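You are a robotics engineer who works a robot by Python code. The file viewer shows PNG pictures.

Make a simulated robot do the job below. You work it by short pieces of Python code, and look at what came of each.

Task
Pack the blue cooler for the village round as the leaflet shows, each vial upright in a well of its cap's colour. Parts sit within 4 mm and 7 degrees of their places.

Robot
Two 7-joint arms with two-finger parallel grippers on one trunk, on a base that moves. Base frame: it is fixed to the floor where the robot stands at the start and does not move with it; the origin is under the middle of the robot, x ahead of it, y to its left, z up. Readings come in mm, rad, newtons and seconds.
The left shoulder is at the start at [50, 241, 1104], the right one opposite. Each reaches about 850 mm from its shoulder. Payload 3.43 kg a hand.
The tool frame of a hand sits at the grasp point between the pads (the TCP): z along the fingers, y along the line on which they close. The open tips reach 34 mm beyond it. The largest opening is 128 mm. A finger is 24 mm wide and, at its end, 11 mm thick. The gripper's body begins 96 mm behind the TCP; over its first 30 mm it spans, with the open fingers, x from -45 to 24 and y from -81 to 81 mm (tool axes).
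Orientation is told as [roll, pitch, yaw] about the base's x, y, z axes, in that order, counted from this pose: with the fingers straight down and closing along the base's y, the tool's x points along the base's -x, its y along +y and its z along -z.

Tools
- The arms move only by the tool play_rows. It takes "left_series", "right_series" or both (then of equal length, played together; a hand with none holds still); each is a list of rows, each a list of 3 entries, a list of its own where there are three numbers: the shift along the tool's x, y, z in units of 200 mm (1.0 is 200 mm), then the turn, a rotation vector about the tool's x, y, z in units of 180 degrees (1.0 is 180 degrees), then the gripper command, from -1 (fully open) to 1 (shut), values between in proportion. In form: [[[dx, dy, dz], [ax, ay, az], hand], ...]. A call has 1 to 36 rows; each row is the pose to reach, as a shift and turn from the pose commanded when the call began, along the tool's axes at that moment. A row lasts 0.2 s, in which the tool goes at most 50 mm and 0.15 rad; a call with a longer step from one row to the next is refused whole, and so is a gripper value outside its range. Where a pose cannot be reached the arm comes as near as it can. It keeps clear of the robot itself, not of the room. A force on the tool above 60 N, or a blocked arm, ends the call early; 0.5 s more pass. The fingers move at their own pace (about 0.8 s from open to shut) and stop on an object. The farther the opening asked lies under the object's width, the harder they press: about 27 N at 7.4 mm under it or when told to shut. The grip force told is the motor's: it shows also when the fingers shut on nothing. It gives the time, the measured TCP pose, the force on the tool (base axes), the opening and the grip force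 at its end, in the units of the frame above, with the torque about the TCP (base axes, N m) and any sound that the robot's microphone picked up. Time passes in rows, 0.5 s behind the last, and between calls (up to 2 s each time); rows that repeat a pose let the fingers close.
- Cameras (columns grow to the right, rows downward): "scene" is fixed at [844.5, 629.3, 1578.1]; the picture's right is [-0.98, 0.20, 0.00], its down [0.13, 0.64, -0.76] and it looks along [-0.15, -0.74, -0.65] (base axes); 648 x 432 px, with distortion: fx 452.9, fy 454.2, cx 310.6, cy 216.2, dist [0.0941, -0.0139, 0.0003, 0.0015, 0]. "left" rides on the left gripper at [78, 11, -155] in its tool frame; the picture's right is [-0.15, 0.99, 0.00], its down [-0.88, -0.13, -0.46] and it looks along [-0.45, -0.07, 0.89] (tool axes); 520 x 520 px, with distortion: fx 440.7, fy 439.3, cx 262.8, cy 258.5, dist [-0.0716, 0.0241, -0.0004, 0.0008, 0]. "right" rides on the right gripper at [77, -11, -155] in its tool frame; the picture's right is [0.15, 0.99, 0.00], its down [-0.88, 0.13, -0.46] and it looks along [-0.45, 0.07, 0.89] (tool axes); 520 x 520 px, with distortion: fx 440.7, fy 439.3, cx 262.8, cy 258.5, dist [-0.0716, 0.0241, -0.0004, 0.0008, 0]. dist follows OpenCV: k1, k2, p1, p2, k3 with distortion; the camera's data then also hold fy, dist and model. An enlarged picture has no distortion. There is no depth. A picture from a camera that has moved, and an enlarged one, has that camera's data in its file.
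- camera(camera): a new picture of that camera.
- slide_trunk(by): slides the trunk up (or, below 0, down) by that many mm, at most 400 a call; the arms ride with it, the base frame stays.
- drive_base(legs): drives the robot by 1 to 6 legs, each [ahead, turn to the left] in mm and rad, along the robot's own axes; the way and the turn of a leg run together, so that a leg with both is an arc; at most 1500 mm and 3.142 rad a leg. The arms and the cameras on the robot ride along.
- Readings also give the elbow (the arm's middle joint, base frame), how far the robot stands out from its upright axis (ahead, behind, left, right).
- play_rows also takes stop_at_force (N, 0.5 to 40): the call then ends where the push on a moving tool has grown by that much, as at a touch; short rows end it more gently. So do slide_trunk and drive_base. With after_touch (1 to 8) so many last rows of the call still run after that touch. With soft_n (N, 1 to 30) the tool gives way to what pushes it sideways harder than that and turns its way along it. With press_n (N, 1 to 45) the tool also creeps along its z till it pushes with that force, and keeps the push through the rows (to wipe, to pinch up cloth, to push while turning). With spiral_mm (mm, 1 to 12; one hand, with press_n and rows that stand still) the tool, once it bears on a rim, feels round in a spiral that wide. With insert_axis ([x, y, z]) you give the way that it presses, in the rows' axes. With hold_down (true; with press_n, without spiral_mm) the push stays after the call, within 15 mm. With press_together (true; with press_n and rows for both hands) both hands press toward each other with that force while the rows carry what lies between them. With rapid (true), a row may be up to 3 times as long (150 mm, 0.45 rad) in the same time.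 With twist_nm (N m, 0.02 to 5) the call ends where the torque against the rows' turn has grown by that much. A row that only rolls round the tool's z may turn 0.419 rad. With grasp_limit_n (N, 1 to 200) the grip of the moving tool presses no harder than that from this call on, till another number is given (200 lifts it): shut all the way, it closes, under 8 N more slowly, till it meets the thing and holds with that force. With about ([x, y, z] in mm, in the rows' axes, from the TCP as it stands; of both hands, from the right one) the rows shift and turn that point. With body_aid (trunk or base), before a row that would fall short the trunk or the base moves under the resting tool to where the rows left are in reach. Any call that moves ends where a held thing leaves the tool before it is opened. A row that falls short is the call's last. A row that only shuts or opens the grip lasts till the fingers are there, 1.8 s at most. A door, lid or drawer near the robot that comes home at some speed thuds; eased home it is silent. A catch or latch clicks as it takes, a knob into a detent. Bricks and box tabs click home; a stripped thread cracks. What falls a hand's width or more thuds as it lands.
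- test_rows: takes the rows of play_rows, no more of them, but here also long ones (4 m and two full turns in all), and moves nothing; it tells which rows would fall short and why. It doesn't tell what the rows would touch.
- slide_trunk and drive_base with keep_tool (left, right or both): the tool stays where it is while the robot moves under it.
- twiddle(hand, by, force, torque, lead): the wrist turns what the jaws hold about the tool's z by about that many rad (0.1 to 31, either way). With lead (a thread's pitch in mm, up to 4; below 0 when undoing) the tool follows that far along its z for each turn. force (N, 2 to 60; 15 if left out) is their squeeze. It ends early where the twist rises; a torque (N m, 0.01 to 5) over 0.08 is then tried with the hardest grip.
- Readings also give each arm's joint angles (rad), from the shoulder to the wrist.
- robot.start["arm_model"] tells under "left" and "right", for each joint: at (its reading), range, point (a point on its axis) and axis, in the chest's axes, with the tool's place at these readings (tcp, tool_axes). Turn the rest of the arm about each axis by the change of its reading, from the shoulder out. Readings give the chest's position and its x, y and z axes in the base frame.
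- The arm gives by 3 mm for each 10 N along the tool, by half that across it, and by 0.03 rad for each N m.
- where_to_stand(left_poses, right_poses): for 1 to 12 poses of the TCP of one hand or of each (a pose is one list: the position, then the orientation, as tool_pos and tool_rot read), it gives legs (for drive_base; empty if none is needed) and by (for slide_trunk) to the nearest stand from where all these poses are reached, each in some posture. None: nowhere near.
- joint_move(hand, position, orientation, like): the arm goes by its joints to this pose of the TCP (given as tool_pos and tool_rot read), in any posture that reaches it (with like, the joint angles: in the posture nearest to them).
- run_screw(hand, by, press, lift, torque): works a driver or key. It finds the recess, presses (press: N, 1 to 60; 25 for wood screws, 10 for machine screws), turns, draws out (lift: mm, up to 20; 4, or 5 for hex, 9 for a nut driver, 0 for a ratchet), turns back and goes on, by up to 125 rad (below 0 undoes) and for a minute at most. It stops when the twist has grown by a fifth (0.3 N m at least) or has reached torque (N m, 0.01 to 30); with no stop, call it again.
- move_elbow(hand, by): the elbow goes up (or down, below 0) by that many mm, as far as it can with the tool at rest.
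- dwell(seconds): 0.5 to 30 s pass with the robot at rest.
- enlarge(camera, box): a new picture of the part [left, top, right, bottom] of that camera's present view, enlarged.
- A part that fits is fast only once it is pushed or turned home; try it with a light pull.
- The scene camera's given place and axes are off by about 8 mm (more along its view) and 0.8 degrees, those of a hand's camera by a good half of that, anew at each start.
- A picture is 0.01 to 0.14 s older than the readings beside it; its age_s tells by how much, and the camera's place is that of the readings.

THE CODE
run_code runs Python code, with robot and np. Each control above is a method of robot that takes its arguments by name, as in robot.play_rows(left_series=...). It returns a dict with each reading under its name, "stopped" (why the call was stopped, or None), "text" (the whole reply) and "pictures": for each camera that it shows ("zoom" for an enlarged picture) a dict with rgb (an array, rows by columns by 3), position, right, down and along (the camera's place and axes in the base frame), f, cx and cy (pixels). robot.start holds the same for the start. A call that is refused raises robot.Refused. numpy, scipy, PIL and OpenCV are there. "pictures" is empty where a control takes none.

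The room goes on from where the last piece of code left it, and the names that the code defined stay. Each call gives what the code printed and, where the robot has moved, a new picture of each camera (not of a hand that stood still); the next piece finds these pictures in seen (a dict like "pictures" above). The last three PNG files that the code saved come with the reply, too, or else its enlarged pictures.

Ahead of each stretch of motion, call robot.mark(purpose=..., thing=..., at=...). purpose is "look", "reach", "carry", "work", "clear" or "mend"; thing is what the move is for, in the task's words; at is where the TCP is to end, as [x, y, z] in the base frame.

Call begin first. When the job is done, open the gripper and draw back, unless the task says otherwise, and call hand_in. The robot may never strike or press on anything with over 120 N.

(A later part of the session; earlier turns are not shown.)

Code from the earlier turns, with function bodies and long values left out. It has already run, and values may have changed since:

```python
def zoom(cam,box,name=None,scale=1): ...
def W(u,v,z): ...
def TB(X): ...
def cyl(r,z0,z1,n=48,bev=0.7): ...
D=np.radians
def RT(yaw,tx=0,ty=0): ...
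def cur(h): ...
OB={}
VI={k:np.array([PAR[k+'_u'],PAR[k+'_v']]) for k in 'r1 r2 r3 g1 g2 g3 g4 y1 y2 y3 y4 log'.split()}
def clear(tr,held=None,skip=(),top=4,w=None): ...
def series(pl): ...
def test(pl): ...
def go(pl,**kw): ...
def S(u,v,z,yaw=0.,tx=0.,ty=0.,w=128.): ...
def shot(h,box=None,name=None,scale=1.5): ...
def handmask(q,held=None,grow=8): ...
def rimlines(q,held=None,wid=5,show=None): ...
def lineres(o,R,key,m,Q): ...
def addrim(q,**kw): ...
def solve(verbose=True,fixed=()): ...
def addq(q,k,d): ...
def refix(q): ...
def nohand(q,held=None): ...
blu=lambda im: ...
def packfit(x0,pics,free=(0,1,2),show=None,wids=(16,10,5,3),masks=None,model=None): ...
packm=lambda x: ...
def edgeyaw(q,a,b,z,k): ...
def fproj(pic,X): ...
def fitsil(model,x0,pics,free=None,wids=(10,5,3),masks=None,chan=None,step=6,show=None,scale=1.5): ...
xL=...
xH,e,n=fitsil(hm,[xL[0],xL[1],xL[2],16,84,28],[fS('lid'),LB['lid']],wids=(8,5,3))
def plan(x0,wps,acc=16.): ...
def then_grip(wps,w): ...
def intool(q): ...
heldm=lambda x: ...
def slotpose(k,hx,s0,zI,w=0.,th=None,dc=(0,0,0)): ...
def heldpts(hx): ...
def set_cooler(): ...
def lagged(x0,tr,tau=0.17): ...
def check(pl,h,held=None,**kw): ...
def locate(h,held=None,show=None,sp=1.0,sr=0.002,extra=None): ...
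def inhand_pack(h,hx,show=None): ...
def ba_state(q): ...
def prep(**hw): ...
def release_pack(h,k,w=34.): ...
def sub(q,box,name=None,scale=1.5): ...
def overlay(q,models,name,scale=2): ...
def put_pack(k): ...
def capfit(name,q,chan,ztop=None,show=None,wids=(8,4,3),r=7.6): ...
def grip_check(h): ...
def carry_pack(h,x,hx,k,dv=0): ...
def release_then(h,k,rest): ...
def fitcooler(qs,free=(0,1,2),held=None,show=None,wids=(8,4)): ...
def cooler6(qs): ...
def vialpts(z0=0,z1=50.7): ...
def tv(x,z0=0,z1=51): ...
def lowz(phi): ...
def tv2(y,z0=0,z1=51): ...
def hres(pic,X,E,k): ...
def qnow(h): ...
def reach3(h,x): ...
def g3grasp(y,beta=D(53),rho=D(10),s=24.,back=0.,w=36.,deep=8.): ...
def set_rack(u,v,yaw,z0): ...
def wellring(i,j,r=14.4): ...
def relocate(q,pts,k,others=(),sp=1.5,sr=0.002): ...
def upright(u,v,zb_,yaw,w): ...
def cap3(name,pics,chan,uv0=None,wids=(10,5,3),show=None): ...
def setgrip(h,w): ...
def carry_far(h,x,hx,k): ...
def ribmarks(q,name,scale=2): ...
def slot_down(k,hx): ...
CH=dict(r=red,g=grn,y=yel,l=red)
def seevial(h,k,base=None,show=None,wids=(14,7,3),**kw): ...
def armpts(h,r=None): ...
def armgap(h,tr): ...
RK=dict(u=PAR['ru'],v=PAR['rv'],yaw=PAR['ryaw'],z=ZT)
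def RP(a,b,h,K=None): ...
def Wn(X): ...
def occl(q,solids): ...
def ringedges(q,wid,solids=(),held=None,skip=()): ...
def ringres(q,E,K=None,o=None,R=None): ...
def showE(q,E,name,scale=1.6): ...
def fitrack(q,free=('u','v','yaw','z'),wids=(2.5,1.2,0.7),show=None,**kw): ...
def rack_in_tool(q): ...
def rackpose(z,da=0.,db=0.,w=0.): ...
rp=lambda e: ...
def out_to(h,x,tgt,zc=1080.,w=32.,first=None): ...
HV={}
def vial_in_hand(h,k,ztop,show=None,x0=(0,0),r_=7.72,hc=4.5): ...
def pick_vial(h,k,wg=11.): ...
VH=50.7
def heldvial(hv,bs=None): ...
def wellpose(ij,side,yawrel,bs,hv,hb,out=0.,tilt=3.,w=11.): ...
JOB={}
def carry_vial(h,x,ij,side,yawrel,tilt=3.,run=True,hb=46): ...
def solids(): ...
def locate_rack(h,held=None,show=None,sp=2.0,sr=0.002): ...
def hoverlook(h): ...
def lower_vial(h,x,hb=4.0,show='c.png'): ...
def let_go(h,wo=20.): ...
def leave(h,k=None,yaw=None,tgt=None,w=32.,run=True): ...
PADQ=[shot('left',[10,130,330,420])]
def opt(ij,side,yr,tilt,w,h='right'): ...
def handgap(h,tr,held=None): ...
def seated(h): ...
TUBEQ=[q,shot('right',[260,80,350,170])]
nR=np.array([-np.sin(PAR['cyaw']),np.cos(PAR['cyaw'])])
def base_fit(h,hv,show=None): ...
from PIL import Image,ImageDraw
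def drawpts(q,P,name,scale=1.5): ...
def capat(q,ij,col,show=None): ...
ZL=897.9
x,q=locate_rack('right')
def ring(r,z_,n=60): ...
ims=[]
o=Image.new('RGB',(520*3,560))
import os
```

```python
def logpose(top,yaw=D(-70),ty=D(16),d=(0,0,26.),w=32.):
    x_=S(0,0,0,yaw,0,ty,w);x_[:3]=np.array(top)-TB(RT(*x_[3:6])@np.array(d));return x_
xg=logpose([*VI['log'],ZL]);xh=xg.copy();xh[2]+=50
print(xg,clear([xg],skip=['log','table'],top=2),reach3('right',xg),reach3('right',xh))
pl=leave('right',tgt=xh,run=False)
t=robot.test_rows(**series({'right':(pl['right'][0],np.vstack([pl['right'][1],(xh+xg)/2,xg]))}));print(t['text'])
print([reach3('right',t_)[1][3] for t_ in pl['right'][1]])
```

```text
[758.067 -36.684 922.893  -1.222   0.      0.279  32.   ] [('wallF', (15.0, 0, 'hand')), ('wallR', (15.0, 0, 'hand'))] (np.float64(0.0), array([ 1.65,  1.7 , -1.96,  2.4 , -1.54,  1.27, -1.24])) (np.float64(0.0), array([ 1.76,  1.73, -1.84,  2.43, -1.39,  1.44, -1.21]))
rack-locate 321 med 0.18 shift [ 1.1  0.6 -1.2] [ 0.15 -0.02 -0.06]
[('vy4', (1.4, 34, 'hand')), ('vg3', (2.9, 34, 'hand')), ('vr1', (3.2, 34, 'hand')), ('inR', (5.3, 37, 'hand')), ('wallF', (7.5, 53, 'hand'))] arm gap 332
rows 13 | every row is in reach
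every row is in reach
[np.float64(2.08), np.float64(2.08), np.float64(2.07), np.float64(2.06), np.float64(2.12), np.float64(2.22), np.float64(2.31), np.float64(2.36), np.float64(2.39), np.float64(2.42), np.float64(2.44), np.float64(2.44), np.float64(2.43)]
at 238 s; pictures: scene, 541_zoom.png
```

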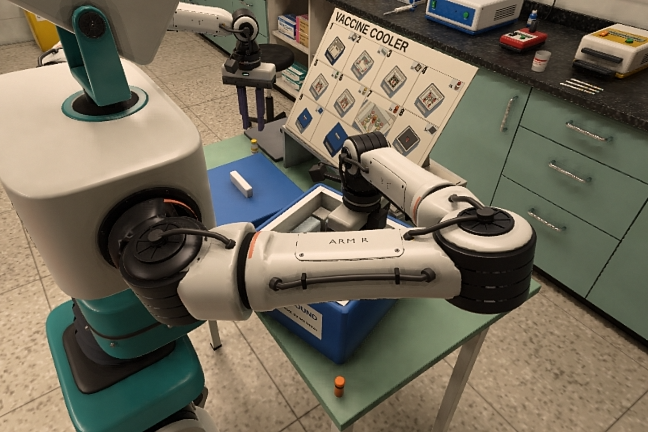

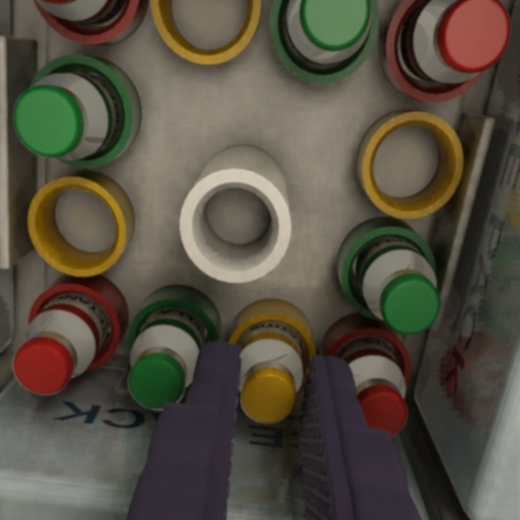

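```python
x,q=locate_rack('right');xh2=xh.copy();xh2[:2]+=5*nR
pl=out_to('right',x,xh2,zc=1095.,w=32.);c=clear(lagged(*pl['right']),top=6);print(c);test(pl)
assert all(v[0]>10 for n_,v in c if n_.startswith('wall'))
robot.mark(purpose='reach',thing='orange logger',at=W(*xg[:3]).tolist())
r=go(pl)
x=pick_vial('left','y3')
```

```text
rack-locate 331 med 0.18 shift [ 1.1  0.5 -1.2] [ 0.16 -0.03 -0.07]
[('vy4', (1.4, 36, 'hand')), ('vg3', (2.9, 36, 'hand')), ('vr1', (3.2, 36, 'hand')), ('inR', (5.3, 39, 'hand')), ('vg2', (12.0, 34, 'hand')), ('wallF', (14.5, 57, 'hand'))]
rows 14 | every row is in reach
stopped: None ['time: 241.2', "right joints allow a turn about the tool's z of: [4.189, -1.745]", 'stops so far: 1, the hardest at 63 N']
right at [757.613 -32.398 976.4   -70.242   0.279  15.871] err [ 1.025 -0.49   3.507 -0.242  0.279 -0.129] F [-0.946  0.071  0.1  ] M [ 0.005 -0.013 -0.01 ] w 31.6 0.0 q [1.808, 1.719, -1.871, 2.417, -1.381, 1.457, -1.216]
seen y3 [ 533.656 -759.941    7.769] 0.2 173
[('lid', (14.4, 4, 'hand')), ('pad', (27.5, 4, 'hand')), ('board', (30.3, 4, 'hand')), ('table', (42.5, 4, 'hand'))]
stopped: None ['time: 243.4', "left joints allow a turn about the tool's z of: [1.047, -5.061]", 'stops so far: 1, the hardest at 63 N']
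left at [ 532.42  -760.78   934.6     44.435    0.057   -0.172] err [-1.237 -0.84   0.1    0.014  0.057 -0.172] F [-0.717 -0.675  0.1  ] M [-0.018  0.008  0.01 ] w 14.7 10.8 q [1.836, 1.093, -2.101, 1.546, -1.44, 1.281, -1.976]
in hand [ 0.476 -0.172 25.064] 0.94 119
at 243 s; pictures: scene, right, left, a.png
```

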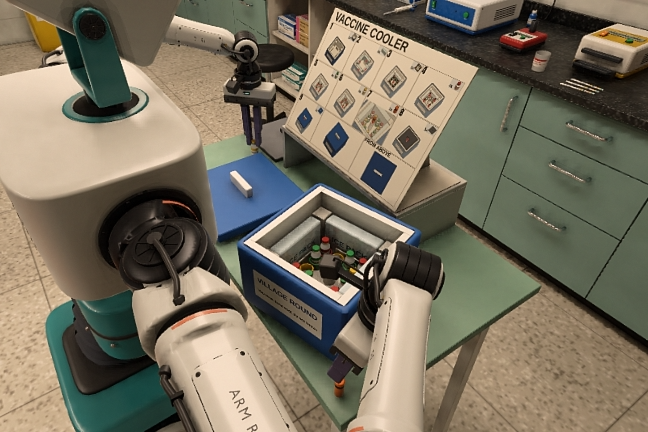

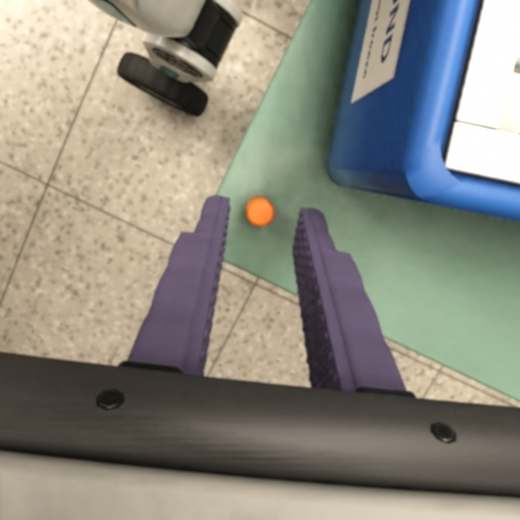

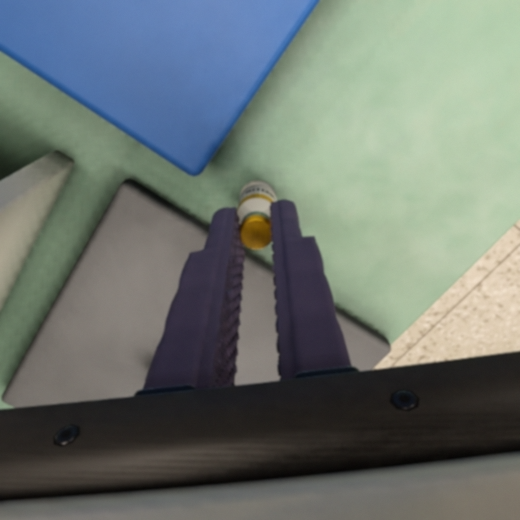

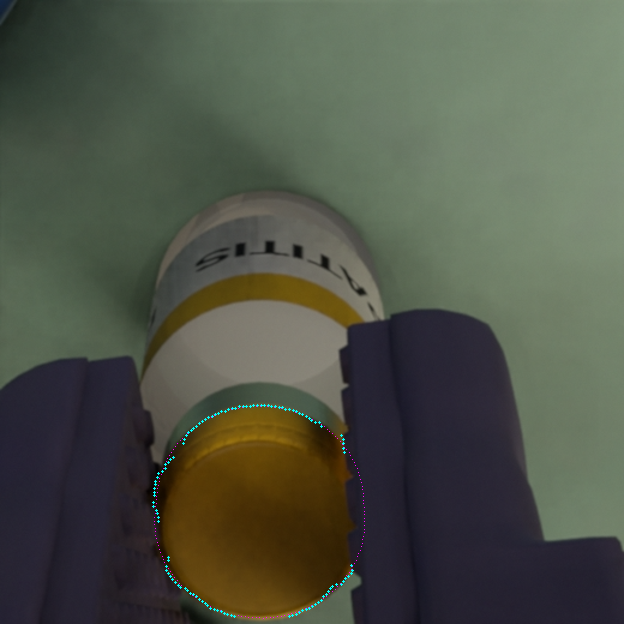

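```python
pl=carry_vial('left',x,(1,-3),'L',0,run=False);g=handgap('left',pl['left'][1]);print(g);assert g>15
r=carry_vial('left',x,(1,-3),'L',0)
x,q,hv2=hoverlook('left')
```

```text
foot [ 0.198 -0.503] 0.67 69
[('inL', (9.2, 40, 'hand')), ('vr4', (13.0, 40, 'held')), ('vg4', (13.3, 87, 'held')), ('lid', (15.7, 0, 'hand'))] arm gap 84
rows 20 | every row is in reach
71
foot [ 0.194 -0.491] 0.8 69
[('inL', (9.2, 40, 'hand')), ('vr4', (13.0, 40, 'held')), ('vg4', (13.3, 86, 'held')), ('lid', (15.7, 0, 'hand'))] arm gap 84
rows 20 | every row is in reach
stopped: None ['time: 247.8', "left joints allow a turn about the tool's z of: [1.745, -2.094]", 'stops so far: 1, the hardest at 63 N']
left at [ 674.53  -265.179 1006.3     17.325   -2.979    0.344] err [-0.173  1.063 -0.185 -0.001  0.021  0.344] F [ 0.039  0.092 -0.4  ] M [0.008 0.018 0.02 ] w 14.7 11.2 q [1.976, -0.089, -1.869, 1.679, -1.157, 1.265, -1.223]
rack-locate 181 med 0.22 shift [ 1.4  1.5 -0.7] [ 0.39 -0.32 -0.31]
cap now [ 0.414 -0.001] was [ 0.476 -0.172] 1.22
off target [ 1.495  1.987 -0.793]
at 248 s; pictures: scene, left, a.png, b.png
```

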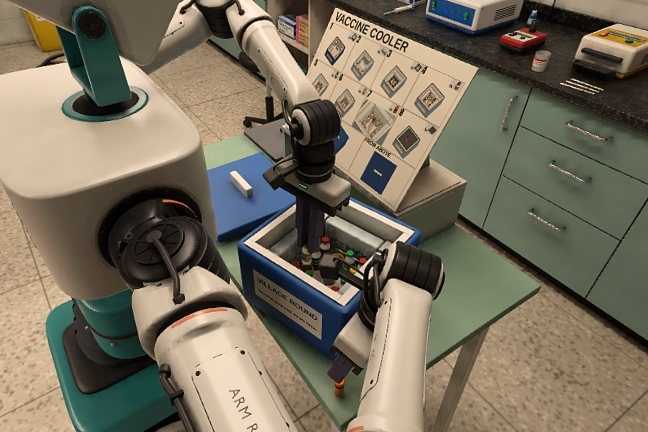

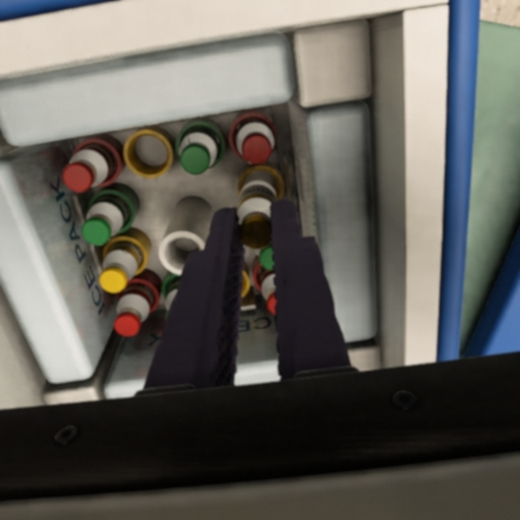

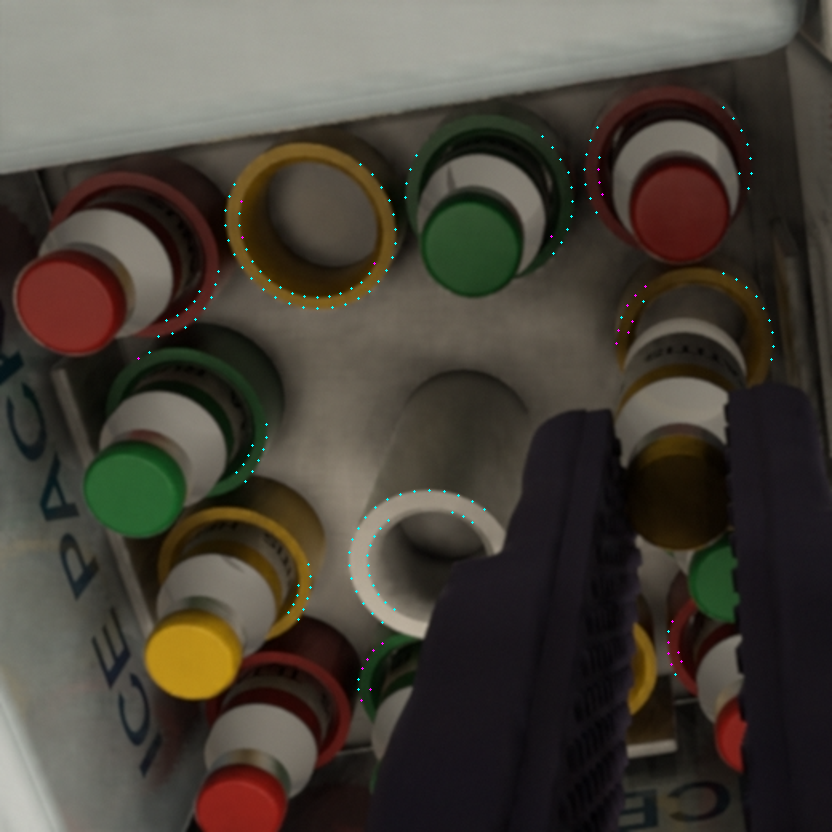

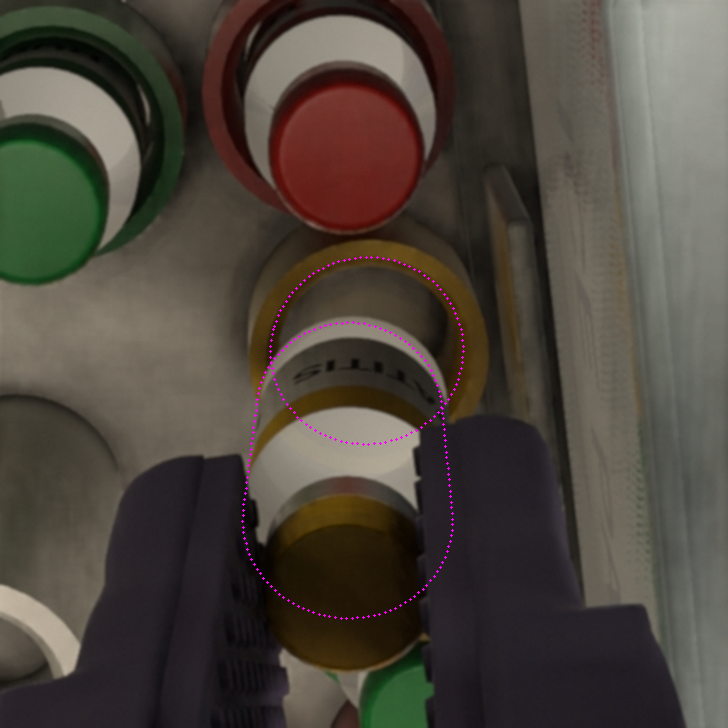

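```python
r=lower_vial('left',x)
seated('left')
let_go('left')
pl=leave('left','y2',90,run=False)
```

```text
foot [0.811 0.116] 0.23 77
[('inL', (5.2, 6, 'hand')), ('vg4', (10.5, 6, 'hand')), ('vr4', (12.1, 5, 'hand'))] [('inL', (4.0, 0, 'hand')), ('tube', (9.6, 0, 'hand'))]
stopped: None ['time: 249.9', "left joints allow a turn about the tool's z of: [1.745, -2.269]", 'stops so far: 1, the hardest at 63 N']
left at [ 673.421 -269.376  965.8     16.759   -2.521    0.057] err [-1.225 -1.245  1.346 -0.567  0.479  0.057] F [ 0.408 -0.062  0.3  ] M [ 0.018 -0.008 -0.03 ] w 14.7 11.0 q [1.909, -0.101, -1.937, 1.693, -1.237, 1.192, -1.204]
rack-locate 136 med 0.13 shift [ 0.6  1.3 -0.1] [ 0.35 -0.15 -0.81]
from target [ 0.029 -0.215  0.954]
grip 250.6 None 19.4 0.0 F [ 0.946 -0.071 -0.1  ] []
rack-locate 134 med 0.14 shift [ 0.5  1.4 -0.3] [ 0.36 -0.18 -0.72]
[('vy3', (0.0, 45, 'hand')), ('inL', (4.0, 0, 'hand')), ('tube', (9.5, 2, 'hand')), ('vg4', (10.1, 45, 'hand')), ('vg1', (12.4, 46, 'hand'))] arm gap 83
rows 19 | every row is in reach
at 251 s; pictures: scene, left, c.png
```

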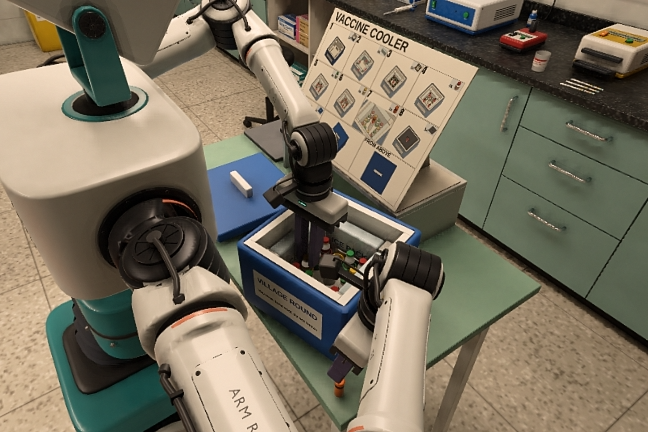

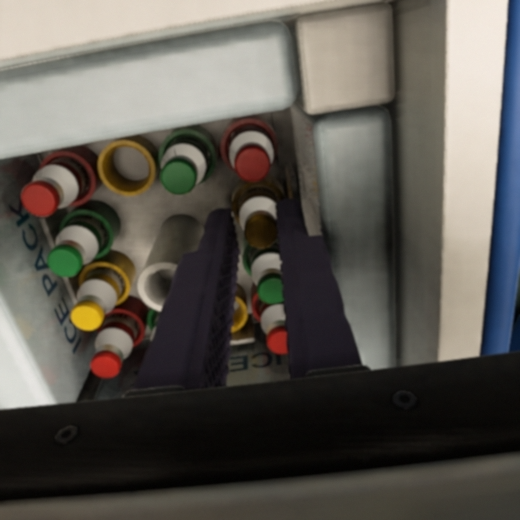

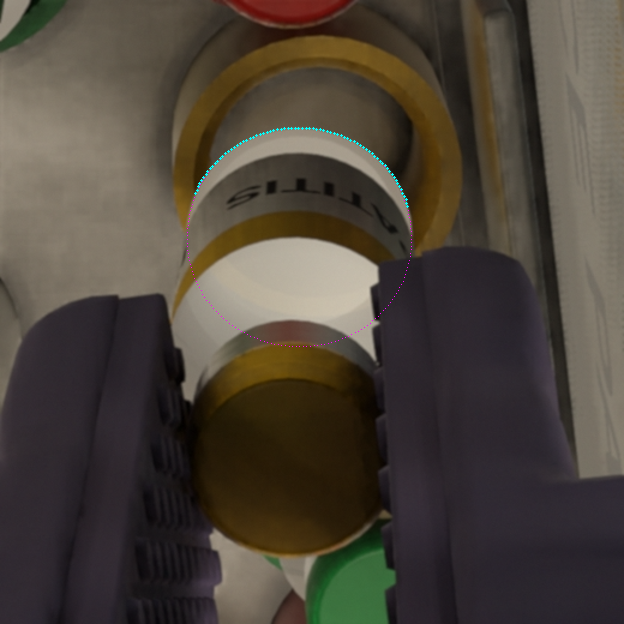

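```python
r=leave('left','y2',90)
x=cur('left');LIDQ=[shot('left',[0,0,520,520])]
x=pick_vial('left','y2')
pl=carry_vial('left',x,(-3,-1),'B',90,run=False);g=handgap('left',pl['left'][1]);print(g)
```

```text
rack-locate 134 med 0.13 shift [ 0.5  1.4 -0.3] [ 0.37 -0.21 -0.7 ]
[('vy3', (0.0, 45, 'hand')), ('inL', (4.0, 0, 'hand')), ('tube', (9.5, 2, 'hand')), ('vg4', (10.1, 46, 'hand')), ('vg1', (12.4, 46, 'hand'))] arm gap 83
rows 19 | every row is in reach
stopped: None ['time: 254.9', "left joints allow a turn about the tool's z of: [1.92, -4.014]", 'stops so far: 1, the hardest at 63 N']
left at [ 727.966 -764.055  982.5     89.754   -0.516    0.344] err [-4.655 -1.774 -2.    -0.246 -0.516  0.344] F [ 0.678  0.583 -1.9  ] M [ 0.012  0.028 -0.02 ] w 31.6 0.0 q [2.11, 1.782, -2.058, 2.258, -1.618, 1.677, -1.087]
seen y2 [ 732.302 -762.105    7.768] 0.23 173
[('lid', (26.6, 4, 'hand')), ('y1', (27.2, 4, 'hand')), ('table', (42.5, 4, 'hand')), ('lidh', (111.6, 4, 'hand'))]
stopped: None ['time: 257.0', "left joints allow a turn about the tool's z of: [1.92, -4.014]", 'stops so far: 1, the hardest at 63 N']
left at [ 731.051 -760.578  934.6     89.813    0.057    0.286] err [-1.251  1.527  0.1    0.113  0.057  0.286] F [-0.363 -0.607  0.1  ] M [ 0.007 -0.035  0.   ] w 14.4 10.3 q [2.005, 1.792, -2.149, 2.272, -1.737, 1.513, -1.075]
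in hand [-1.466 -0.182 25.243] 0.7 109
foot [-2.211 -0.752] 0.81 62
[('inB', (8.7, 45, 'hand')), ('vg2', (12.4, 38, 'held')), ('vr3', (14.0, 87, 'held')), ('tube', (19.3, 37, 'held'))] arm gap 88
rows 20 | every row is in reach
88
at 257 s; pictures: scene, left, a.png
```

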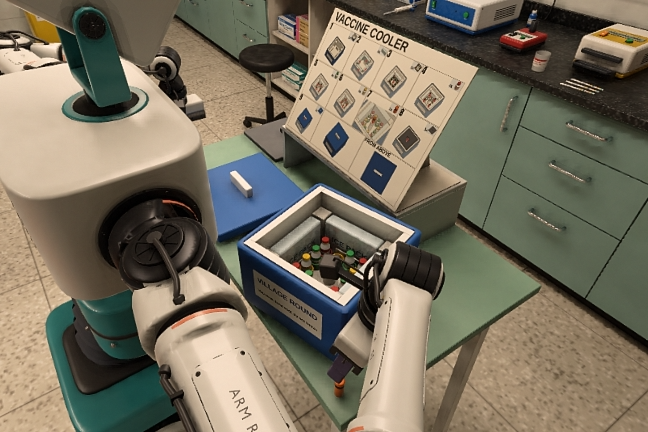

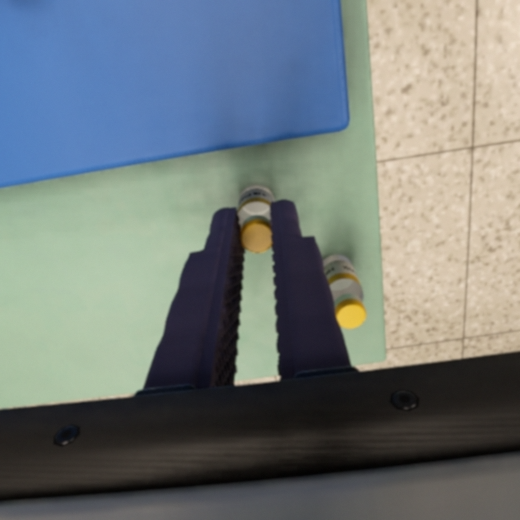

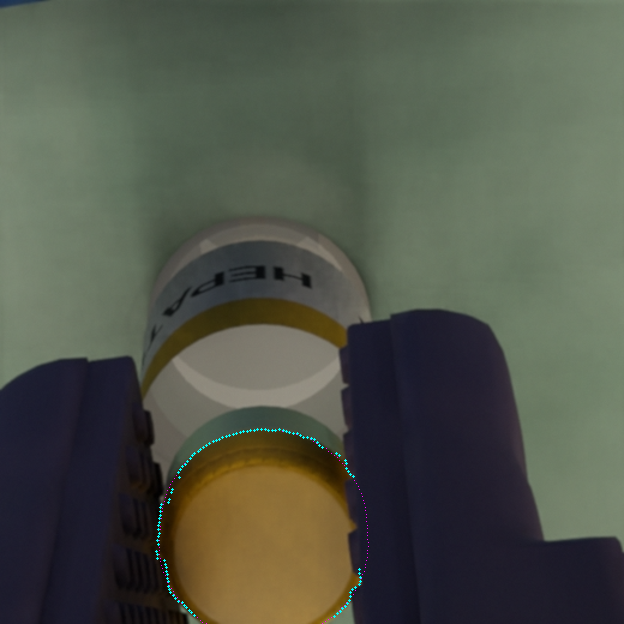

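```python
r=carry_vial('left',x,(-3,-1),'B',90)
x,q,hv2=hoverlook('left')
```

```text
foot [-2.206 -0.766] 0.72 62
[('inB', (8.7, 45, 'hand')), ('vg2', (12.4, 38, 'held')), ('vr3', (14.0, 87, 'held')), ('tube', (19.3, 37, 'held'))] arm gap 88
rows 20 | every row is in reach
stopped: None ['time: 261.4', "left joints allow a turn about the tool's z of: [3.142, -2.443]", 'stops so far: 1, the hardest at 63 N']
left at [ 615.054 -257.805 1001.8    107.335    2.979   -0.401] err [ 1.178 -1.636 -4.798  0.009 -0.021 -0.401] F [0.17  0.146 0.5  ] M [ 0.016 -0.039  0.02 ] w 14.4 10.9 q [1.941, -0.101, -1.906, 1.522, -1.215, 1.26, 0.227]
rack-locate 326 med 0.19 shift [0.4 0.6 0.3] [ 0.08 -0.05 -0.04]
cap now [-1.348 -0.   ] was [-1.466 -0.182] 0.75
off target [ 1.437 -0.634 -4.096]
at 261 s; pictures: scene, left, a.png, b.png
```

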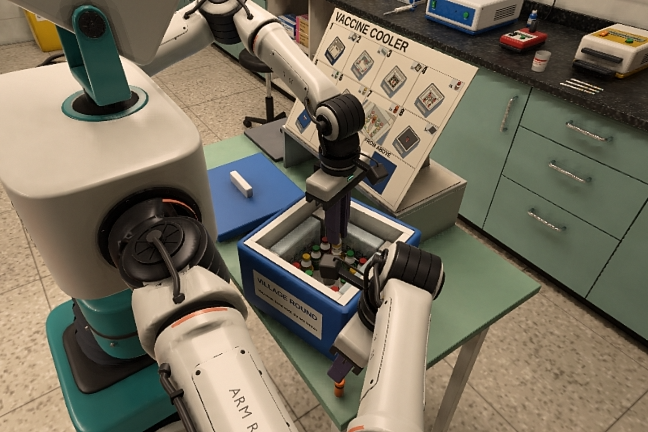

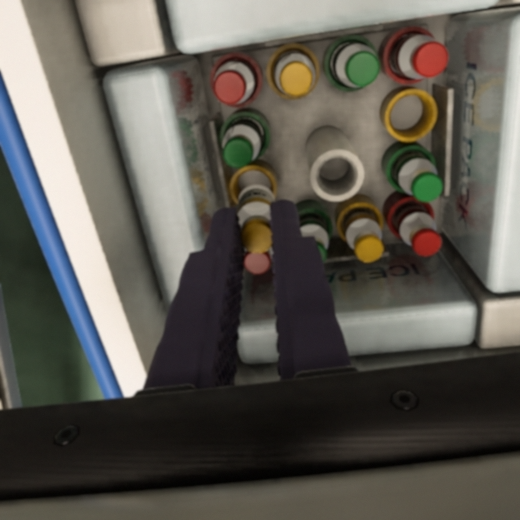

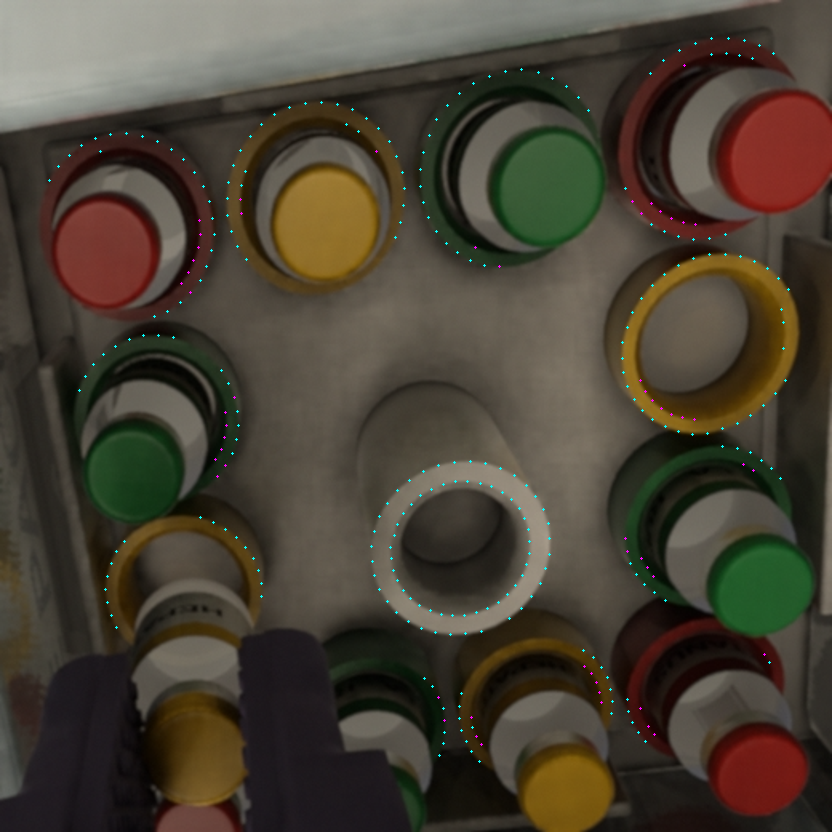

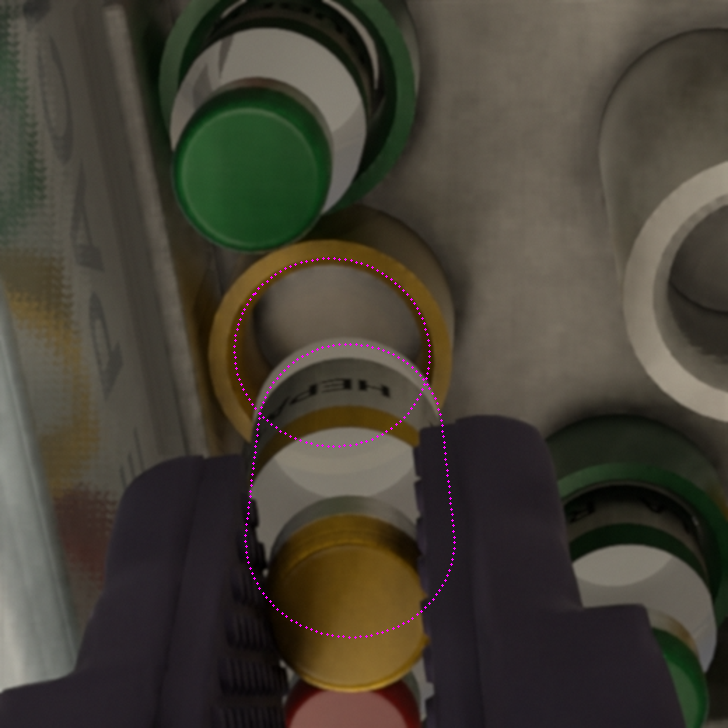

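```python
r=lower_vial('left',x)
seated('left')
let_go('left')
pl=leave('left','y1',100,run=False)
```

```text
foot [-1.386 -1.006] 0.24 77
[('inB', (4.9, 6, 'hand')), ('vg2', (9.9, 5, 'hand')), ('tube', (11.3, 6, 'hand'))] [('inB', (2.9, 0, 'hand')), ('tube', (8.7, 0, 'hand'))]
stopped: stopped in row 7 (left hand): the force on the tool changed by as much as was asked; the commanded pose now lies on the row's line, as far along as the tool got ['time: 263.8', "left joints allow a turn about the tool's z of: [3.142, -2.793]", 'stops so far: 1, the hardest at 63 N', "stopped in row 7 (left hand): the force on the tool changed by as much as was asked; the commanded pose now lies on the row's line, as far along as the tool got"]
left at [ 611.    -258.165  966.4    107.345    3.209   -0.   ] err [-1.065 -0.572  1.814  0.019  0.209 -0.   ] F [-0.631  0.048  0.5  ] M [-0.012 -0.028 -0.01 ] w 14.4 10.9 q [1.88, -0.115, -1.962, 1.52, -1.276, 1.194, 0.244]
rack-locate 283 med 0.17 shift [ 0.6  0.3 -1. ] [ 0.18 -0.08 -0.11]
from target [-0.356  0.229  0.77 ]
grip 264.6 None 19.5 0.1 F [-0.315  0.024  0.1  ] []
rack-locate 280 med 0.17 shift [ 0.7  0.3 -1. ] [ 0.16 -0.03 -0.06]
[('vy2', (-0.3, 47, 'hand')), ('inB', (2.3, 0, 'hand')), ('tube', (9.2, 50, 'hand')), ('vg2', (9.7, 48, 'hand')), ('vr3', (12.9, 0, 'hand'))] arm gap 87
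rows 20 | every row is in reach
at 265 s; pictures: scene, left, c.png
```

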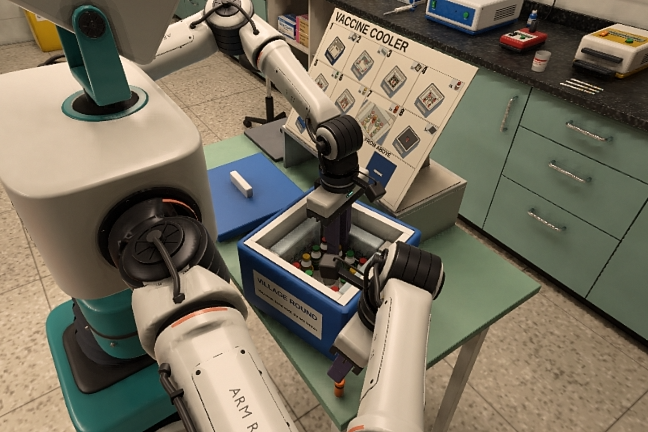

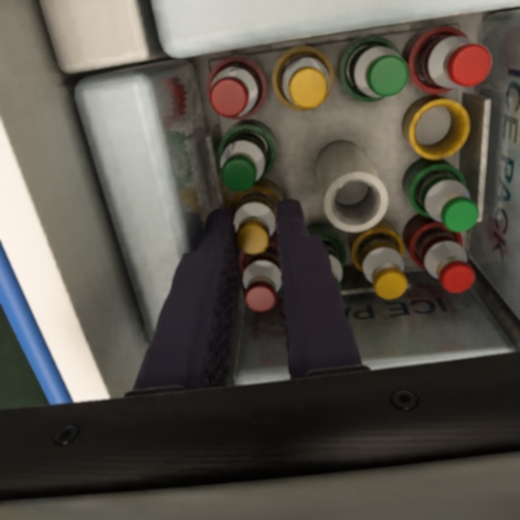

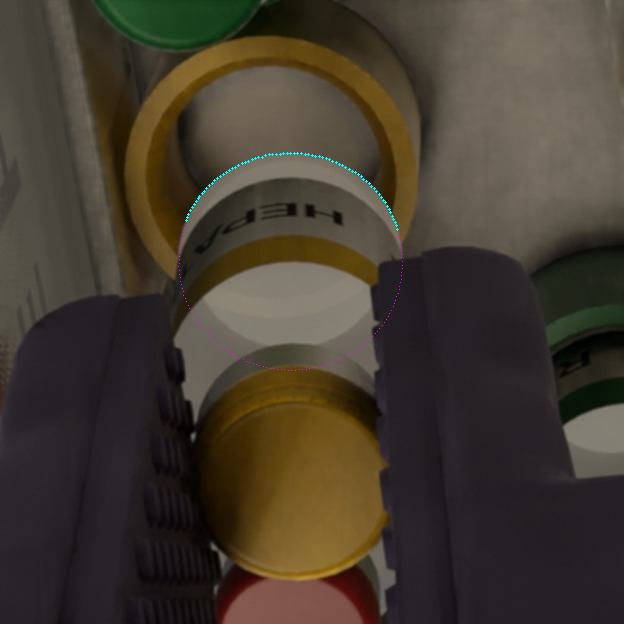

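```python
r=leave('left','y1',100)
x=cur('left');LIDQ.append(shot('left',[0,0,520,520]))
x=pick_vial('left','y1')
for yr in (90,-90):
    try:
        pl=carry_vial('left',x,(3,1),'F',yr,run=False);print(yr,handgap('left',pl['left'][1]),handgap('left',[wellpose(hb=4,out=0,**JOB['left'])]))
    except Exception as e: print(yr,repr(e))
```

```text
rack-locate 288 med 0.18 shift [ 0.7  0.3 -1. ] [ 0.2  -0.08 -0.09]
[('vy2', (-0.3, 47, 'hand')), ('inB', (2.4, 46, 'hand')), ('tube', (9.2, 50, 'hand')), ('vg2', (9.7, 0, 'hand')), ('vr3', (12.9, 48, 'hand'))] arm gap 87
rows 20 | every row is in reach
stopped: None ['time: 269.0', "left joints allow a turn about the tool's z of: [1.745, -4.014]", 'stops so far: 1, the hardest at 63 N']
left at [ 769.118 -812.541  983.6     99.782    0.229    0.057] err [-3.558 -1.332 -0.9   -0.218  0.229  0.057] F [ 0.199 -0.3   -0.8  ] M [ 0.009 -0.004 -0.03 ] w 31.2 0.1 q [1.901, 1.986, -1.817, 2.255, -1.637, 1.693, -1.131]
seen y1 [ 772.338 -810.379    7.765] 0.24 173
[('table', (42.5, 4, 'hand')), ('lid', (72.6, 4, 'hand')), ('lidh', (168.6, 4, 'hand')), ('stand', (227.9, 4, 'hand'))]
stopped: None ['time: 270.8', "left joints allow a turn about the tool's z of: [1.745, -4.189]", 'stops so far: 1, the hardest at 63 N']
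left at [ 771.938 -810.471  936.      99.782   -0.115    0.057] err [-0.4   -0.092  1.5    0.007 -0.115  0.057] F [ 0.806 -0.663  0.2  ] M [ 0.024 -0.021 -0.02 ] w 14.8 10.6 q [1.857, 1.997, -1.965, 2.246, -1.744, 1.543, -1.136]
in hand [ 0.332 -0.159 26.712] 0.74 148
foot [-0.308 -0.474] 0.78 71
[('inF', (8.7, 44, 'hand')), ('vr2', (12.7, 99, 'held')), ('vg1', (13.5, 94, 'held')), ('tube', (20.3, 41, 'held'))] arm gap 18
rows 22 | every row is in reach
90 20 13
foot [-0.305 -0.468] 0.8 70
[('inF', (9.4, 60, 'hand')), ('vg1', (12.3, 127, 'held')), ('vr2', (13.9, 60, 'held')), ('tube', (19.5, 57, 'held'))] arm gap 46
rows 30 | every row is in reach
-90 21 22
at 271 s; pictures: scene, left, a.png
```

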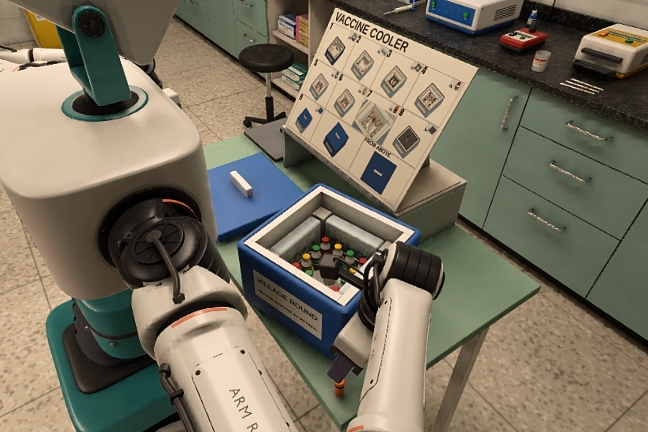

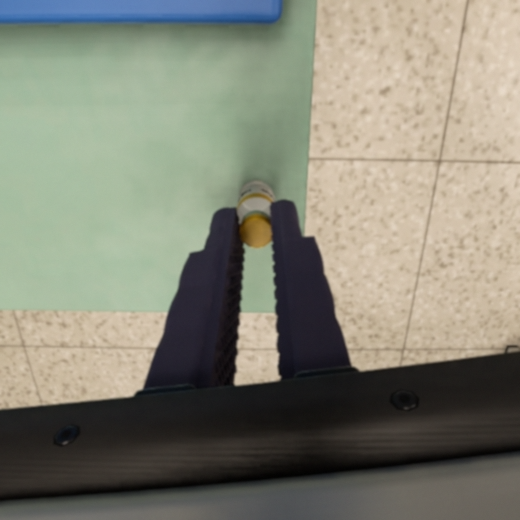

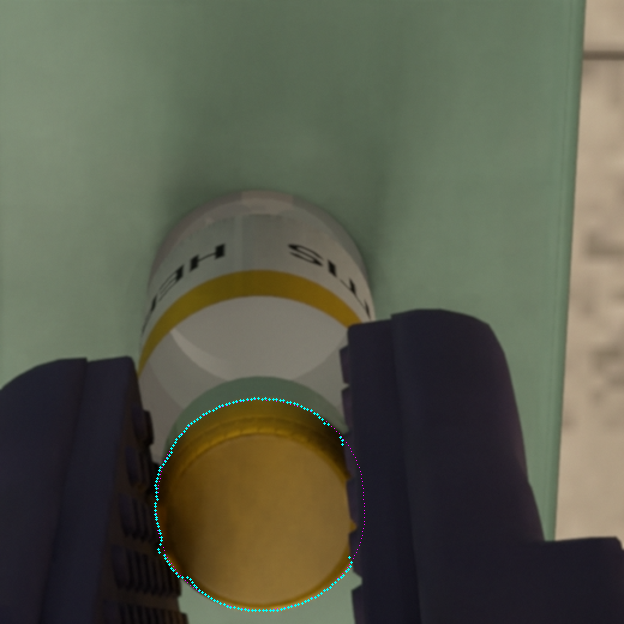

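```python
k,hv=HV['left'];hv[2]=25.6
pl=carry_vial('left',x,(3,1),'F',90,run=False)
t=robot.test_rows(**series({'left':(x,np.vstack([pl['left'][1],[wellpose(hb=hb,out=0,**JOB['left']) for hb in (25,4)]]))}));print(t['text']);assert 'every row' in t['text']
r=carry_vial('left',x,(3,1),'F',90)
x,q,hv2=hoverlook('left')
```

```text
foot [ 0.022 -0.394] 0.77 70
[('inF', (8.0, 44, 'hand')), ('vr2', (13.0, 49, 'held')), ('vg1', (13.2, 94, 'held')), ('tube', (20.2, 41, 'held'))] arm gap 18
rows 22 | every row is in reach
every row is in reach
foot [ 0.027 -0.403] 0.73 70
[('inF', (8.0, 44, 'hand')), ('vr2', (13.0, 49, 'held')), ('vg1', (13.2, 94, 'held')), ('tube', (20.2, 41, 'held'))] arm gap 18
rows 22 | every row is in reach
stopped: None ['time: 275.7', "left joints allow a turn about the tool's z of: [3.316, -2.618]", 'stops so far: 1, the hardest at 63 N']
left at [ 682.463 -203.335 1003.9    107.234   -2.979   -0.115] err [ 0.145  1.348 -3.117 -0.092  0.021 -0.115] F [-0.238  0.208  0.9  ] M [-0.005  0.013 -0.02 ] w 14.8 12.9 q [1.738, -0.197, -1.665, 1.499, -1.349, 1.44, 0.391]
rack-locate 132 med 0.13 shift [ 0.   0.5 -0.4] [ 0.25 -0.32 -0.27]
cap now [ 0.853 -0.008] was [ 0.332 -0.159] 0.78
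off target [ 0.759  2.063 -3.861]
at 276 s; pictures: scene, left, a.png, b.png
```

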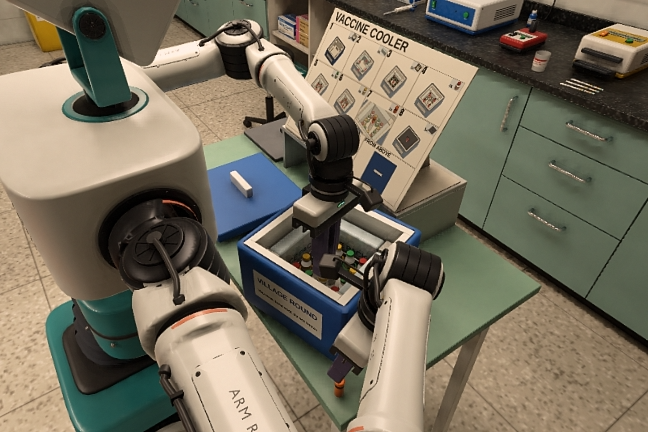

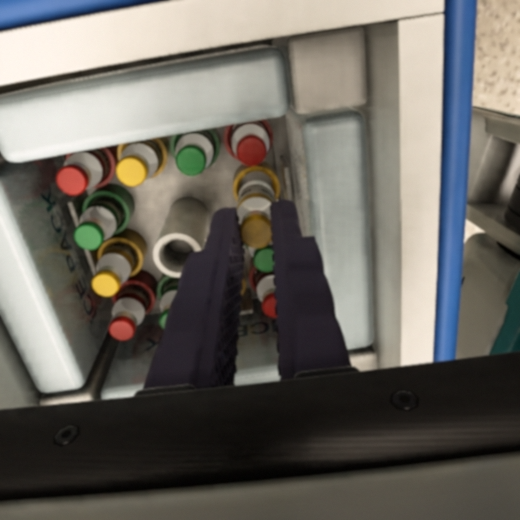

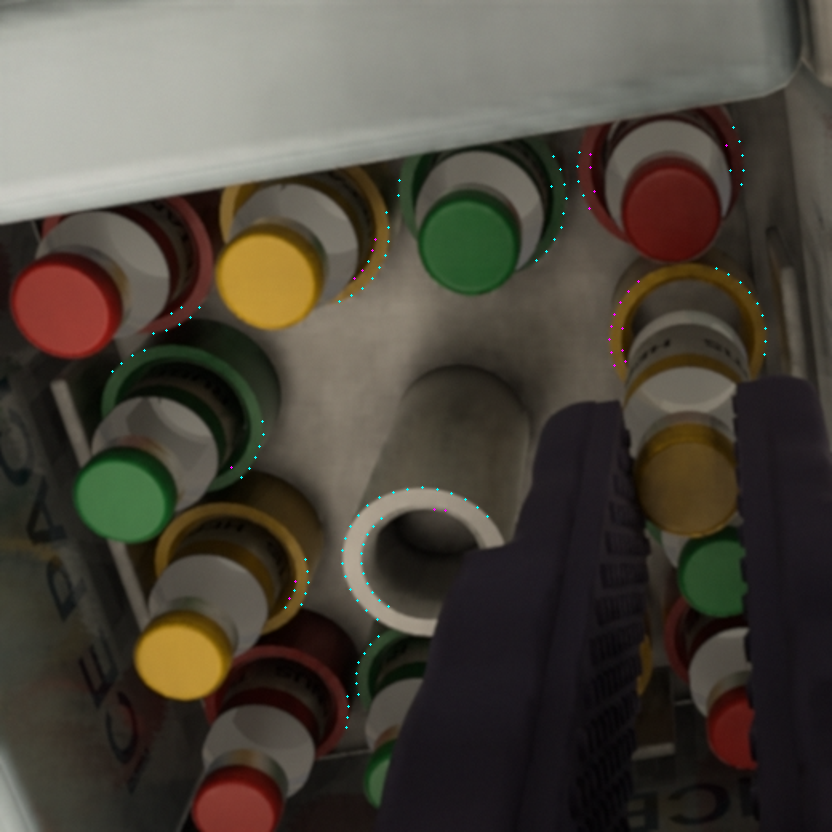

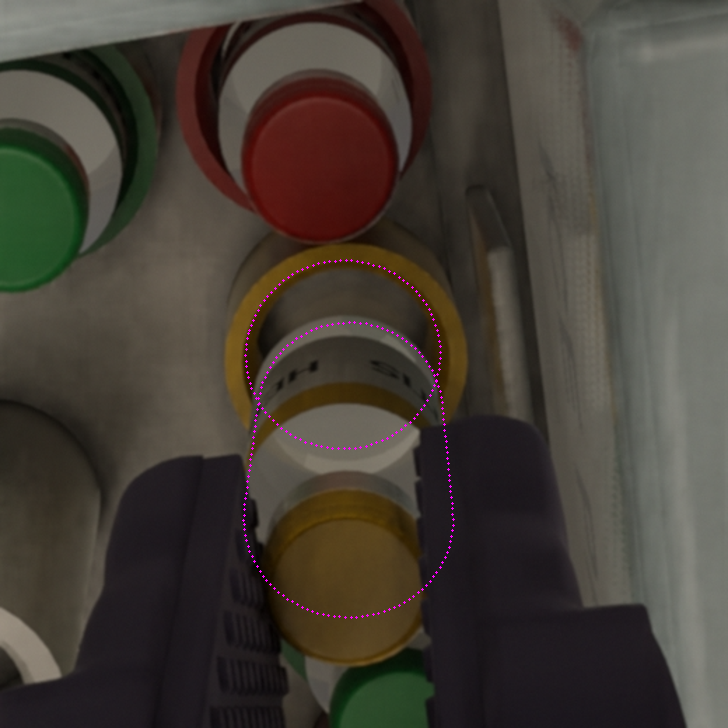

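```python
r=lower_vial('left',x)
seated('left')
let_go('left')
Image.fromarray(PADQ[0]['rgb'].astype(np.uint8)).resize((1040,1040),Image.BICUBIC).save('a.png')
print(OB['pad'],OB['lid'],OB['lidh'],xL,xH)
zoom('scene',[290,0,480,190],'b.png',1.6)
```

```text
foot [ 0.856 -0.747] 0.24 77
[('inF', (3.9, 6, 'hand')), ('vg1', (10.4, 5, 'hand')), ('vr2', (12.2, 6, 'hand'))] [('inF', (1.3, 0, 'hand')), ('tube', (10.5, 0, 'hand'))]
stopped: stopped in row 7 (left hand): the force on the tool changed by as much as was asked; the commanded pose now lies on the row's line, as far along as the tool got ['time: 278.0', "left joints allow a turn about the tool's z of: [3.316, -2.618]", 'stops so far: 1, the hardest at 63 N', "stopped in row 7 (left hand): the force on the tool changed by as much as was asked; the commanded pose now lies on the row's line, as far along as the tool got"]
left at [ 684.397 -205.447  967.9    107.227   -2.693    0.172] err [-0.781 -0.788  2.865 -0.099  0.307  0.172] F [-0.17  -0.146  0.8  ] M [ 0.009 -0.004  0.   ] w 14.8 13.1 q [1.682, -0.197, -1.728, 1.52, -1.408, 1.375, 0.408]
rack-locate 97 med 0.09 shift [ 1.1 -0.1 -1.3] [ 0.01 -0.38 -0.31]
from target [-0.49  -0.439  1.077]
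grip 279.0 None 19.7 0.1 F [ 0.068 -0.354 -0.3  ] []
(array([ 412. , -790. ,  865.5]), array([94. , 94. ,  7.5]), array([[ 1.  , -0.02,  0.  ],
       [ 0.02,  1.  ,  0.  ],
       [ 0.  ,  0.  ,  1.  ]])) (array([ 655.408, -602.691,  874.   ]), array([124., 124.,  16.]), array([[ 1.   , -0.025,  0.   ],
       [ 0.025,  1.   ,  0.   ],
       [ 0.   ,  0.   ,  1.   ]])) (array([ 655.473, -602.658,  904.5  ]), array([ 8.3, 43. , 14.5]), array([[ 1.   , -0.025,  0.   ],
       [ 0.025,  1.   ,  0.   ],
       [ 0.   ,  0.   ,  1.   ]])) [ 656.081 -600.678    0.008  249.079   25.576  891.391] [ 655.23  -602.563    0.01    17.484   87.285   26.265]
at 279 s; pictures: scene, left, c.png, a.png, b.png
```

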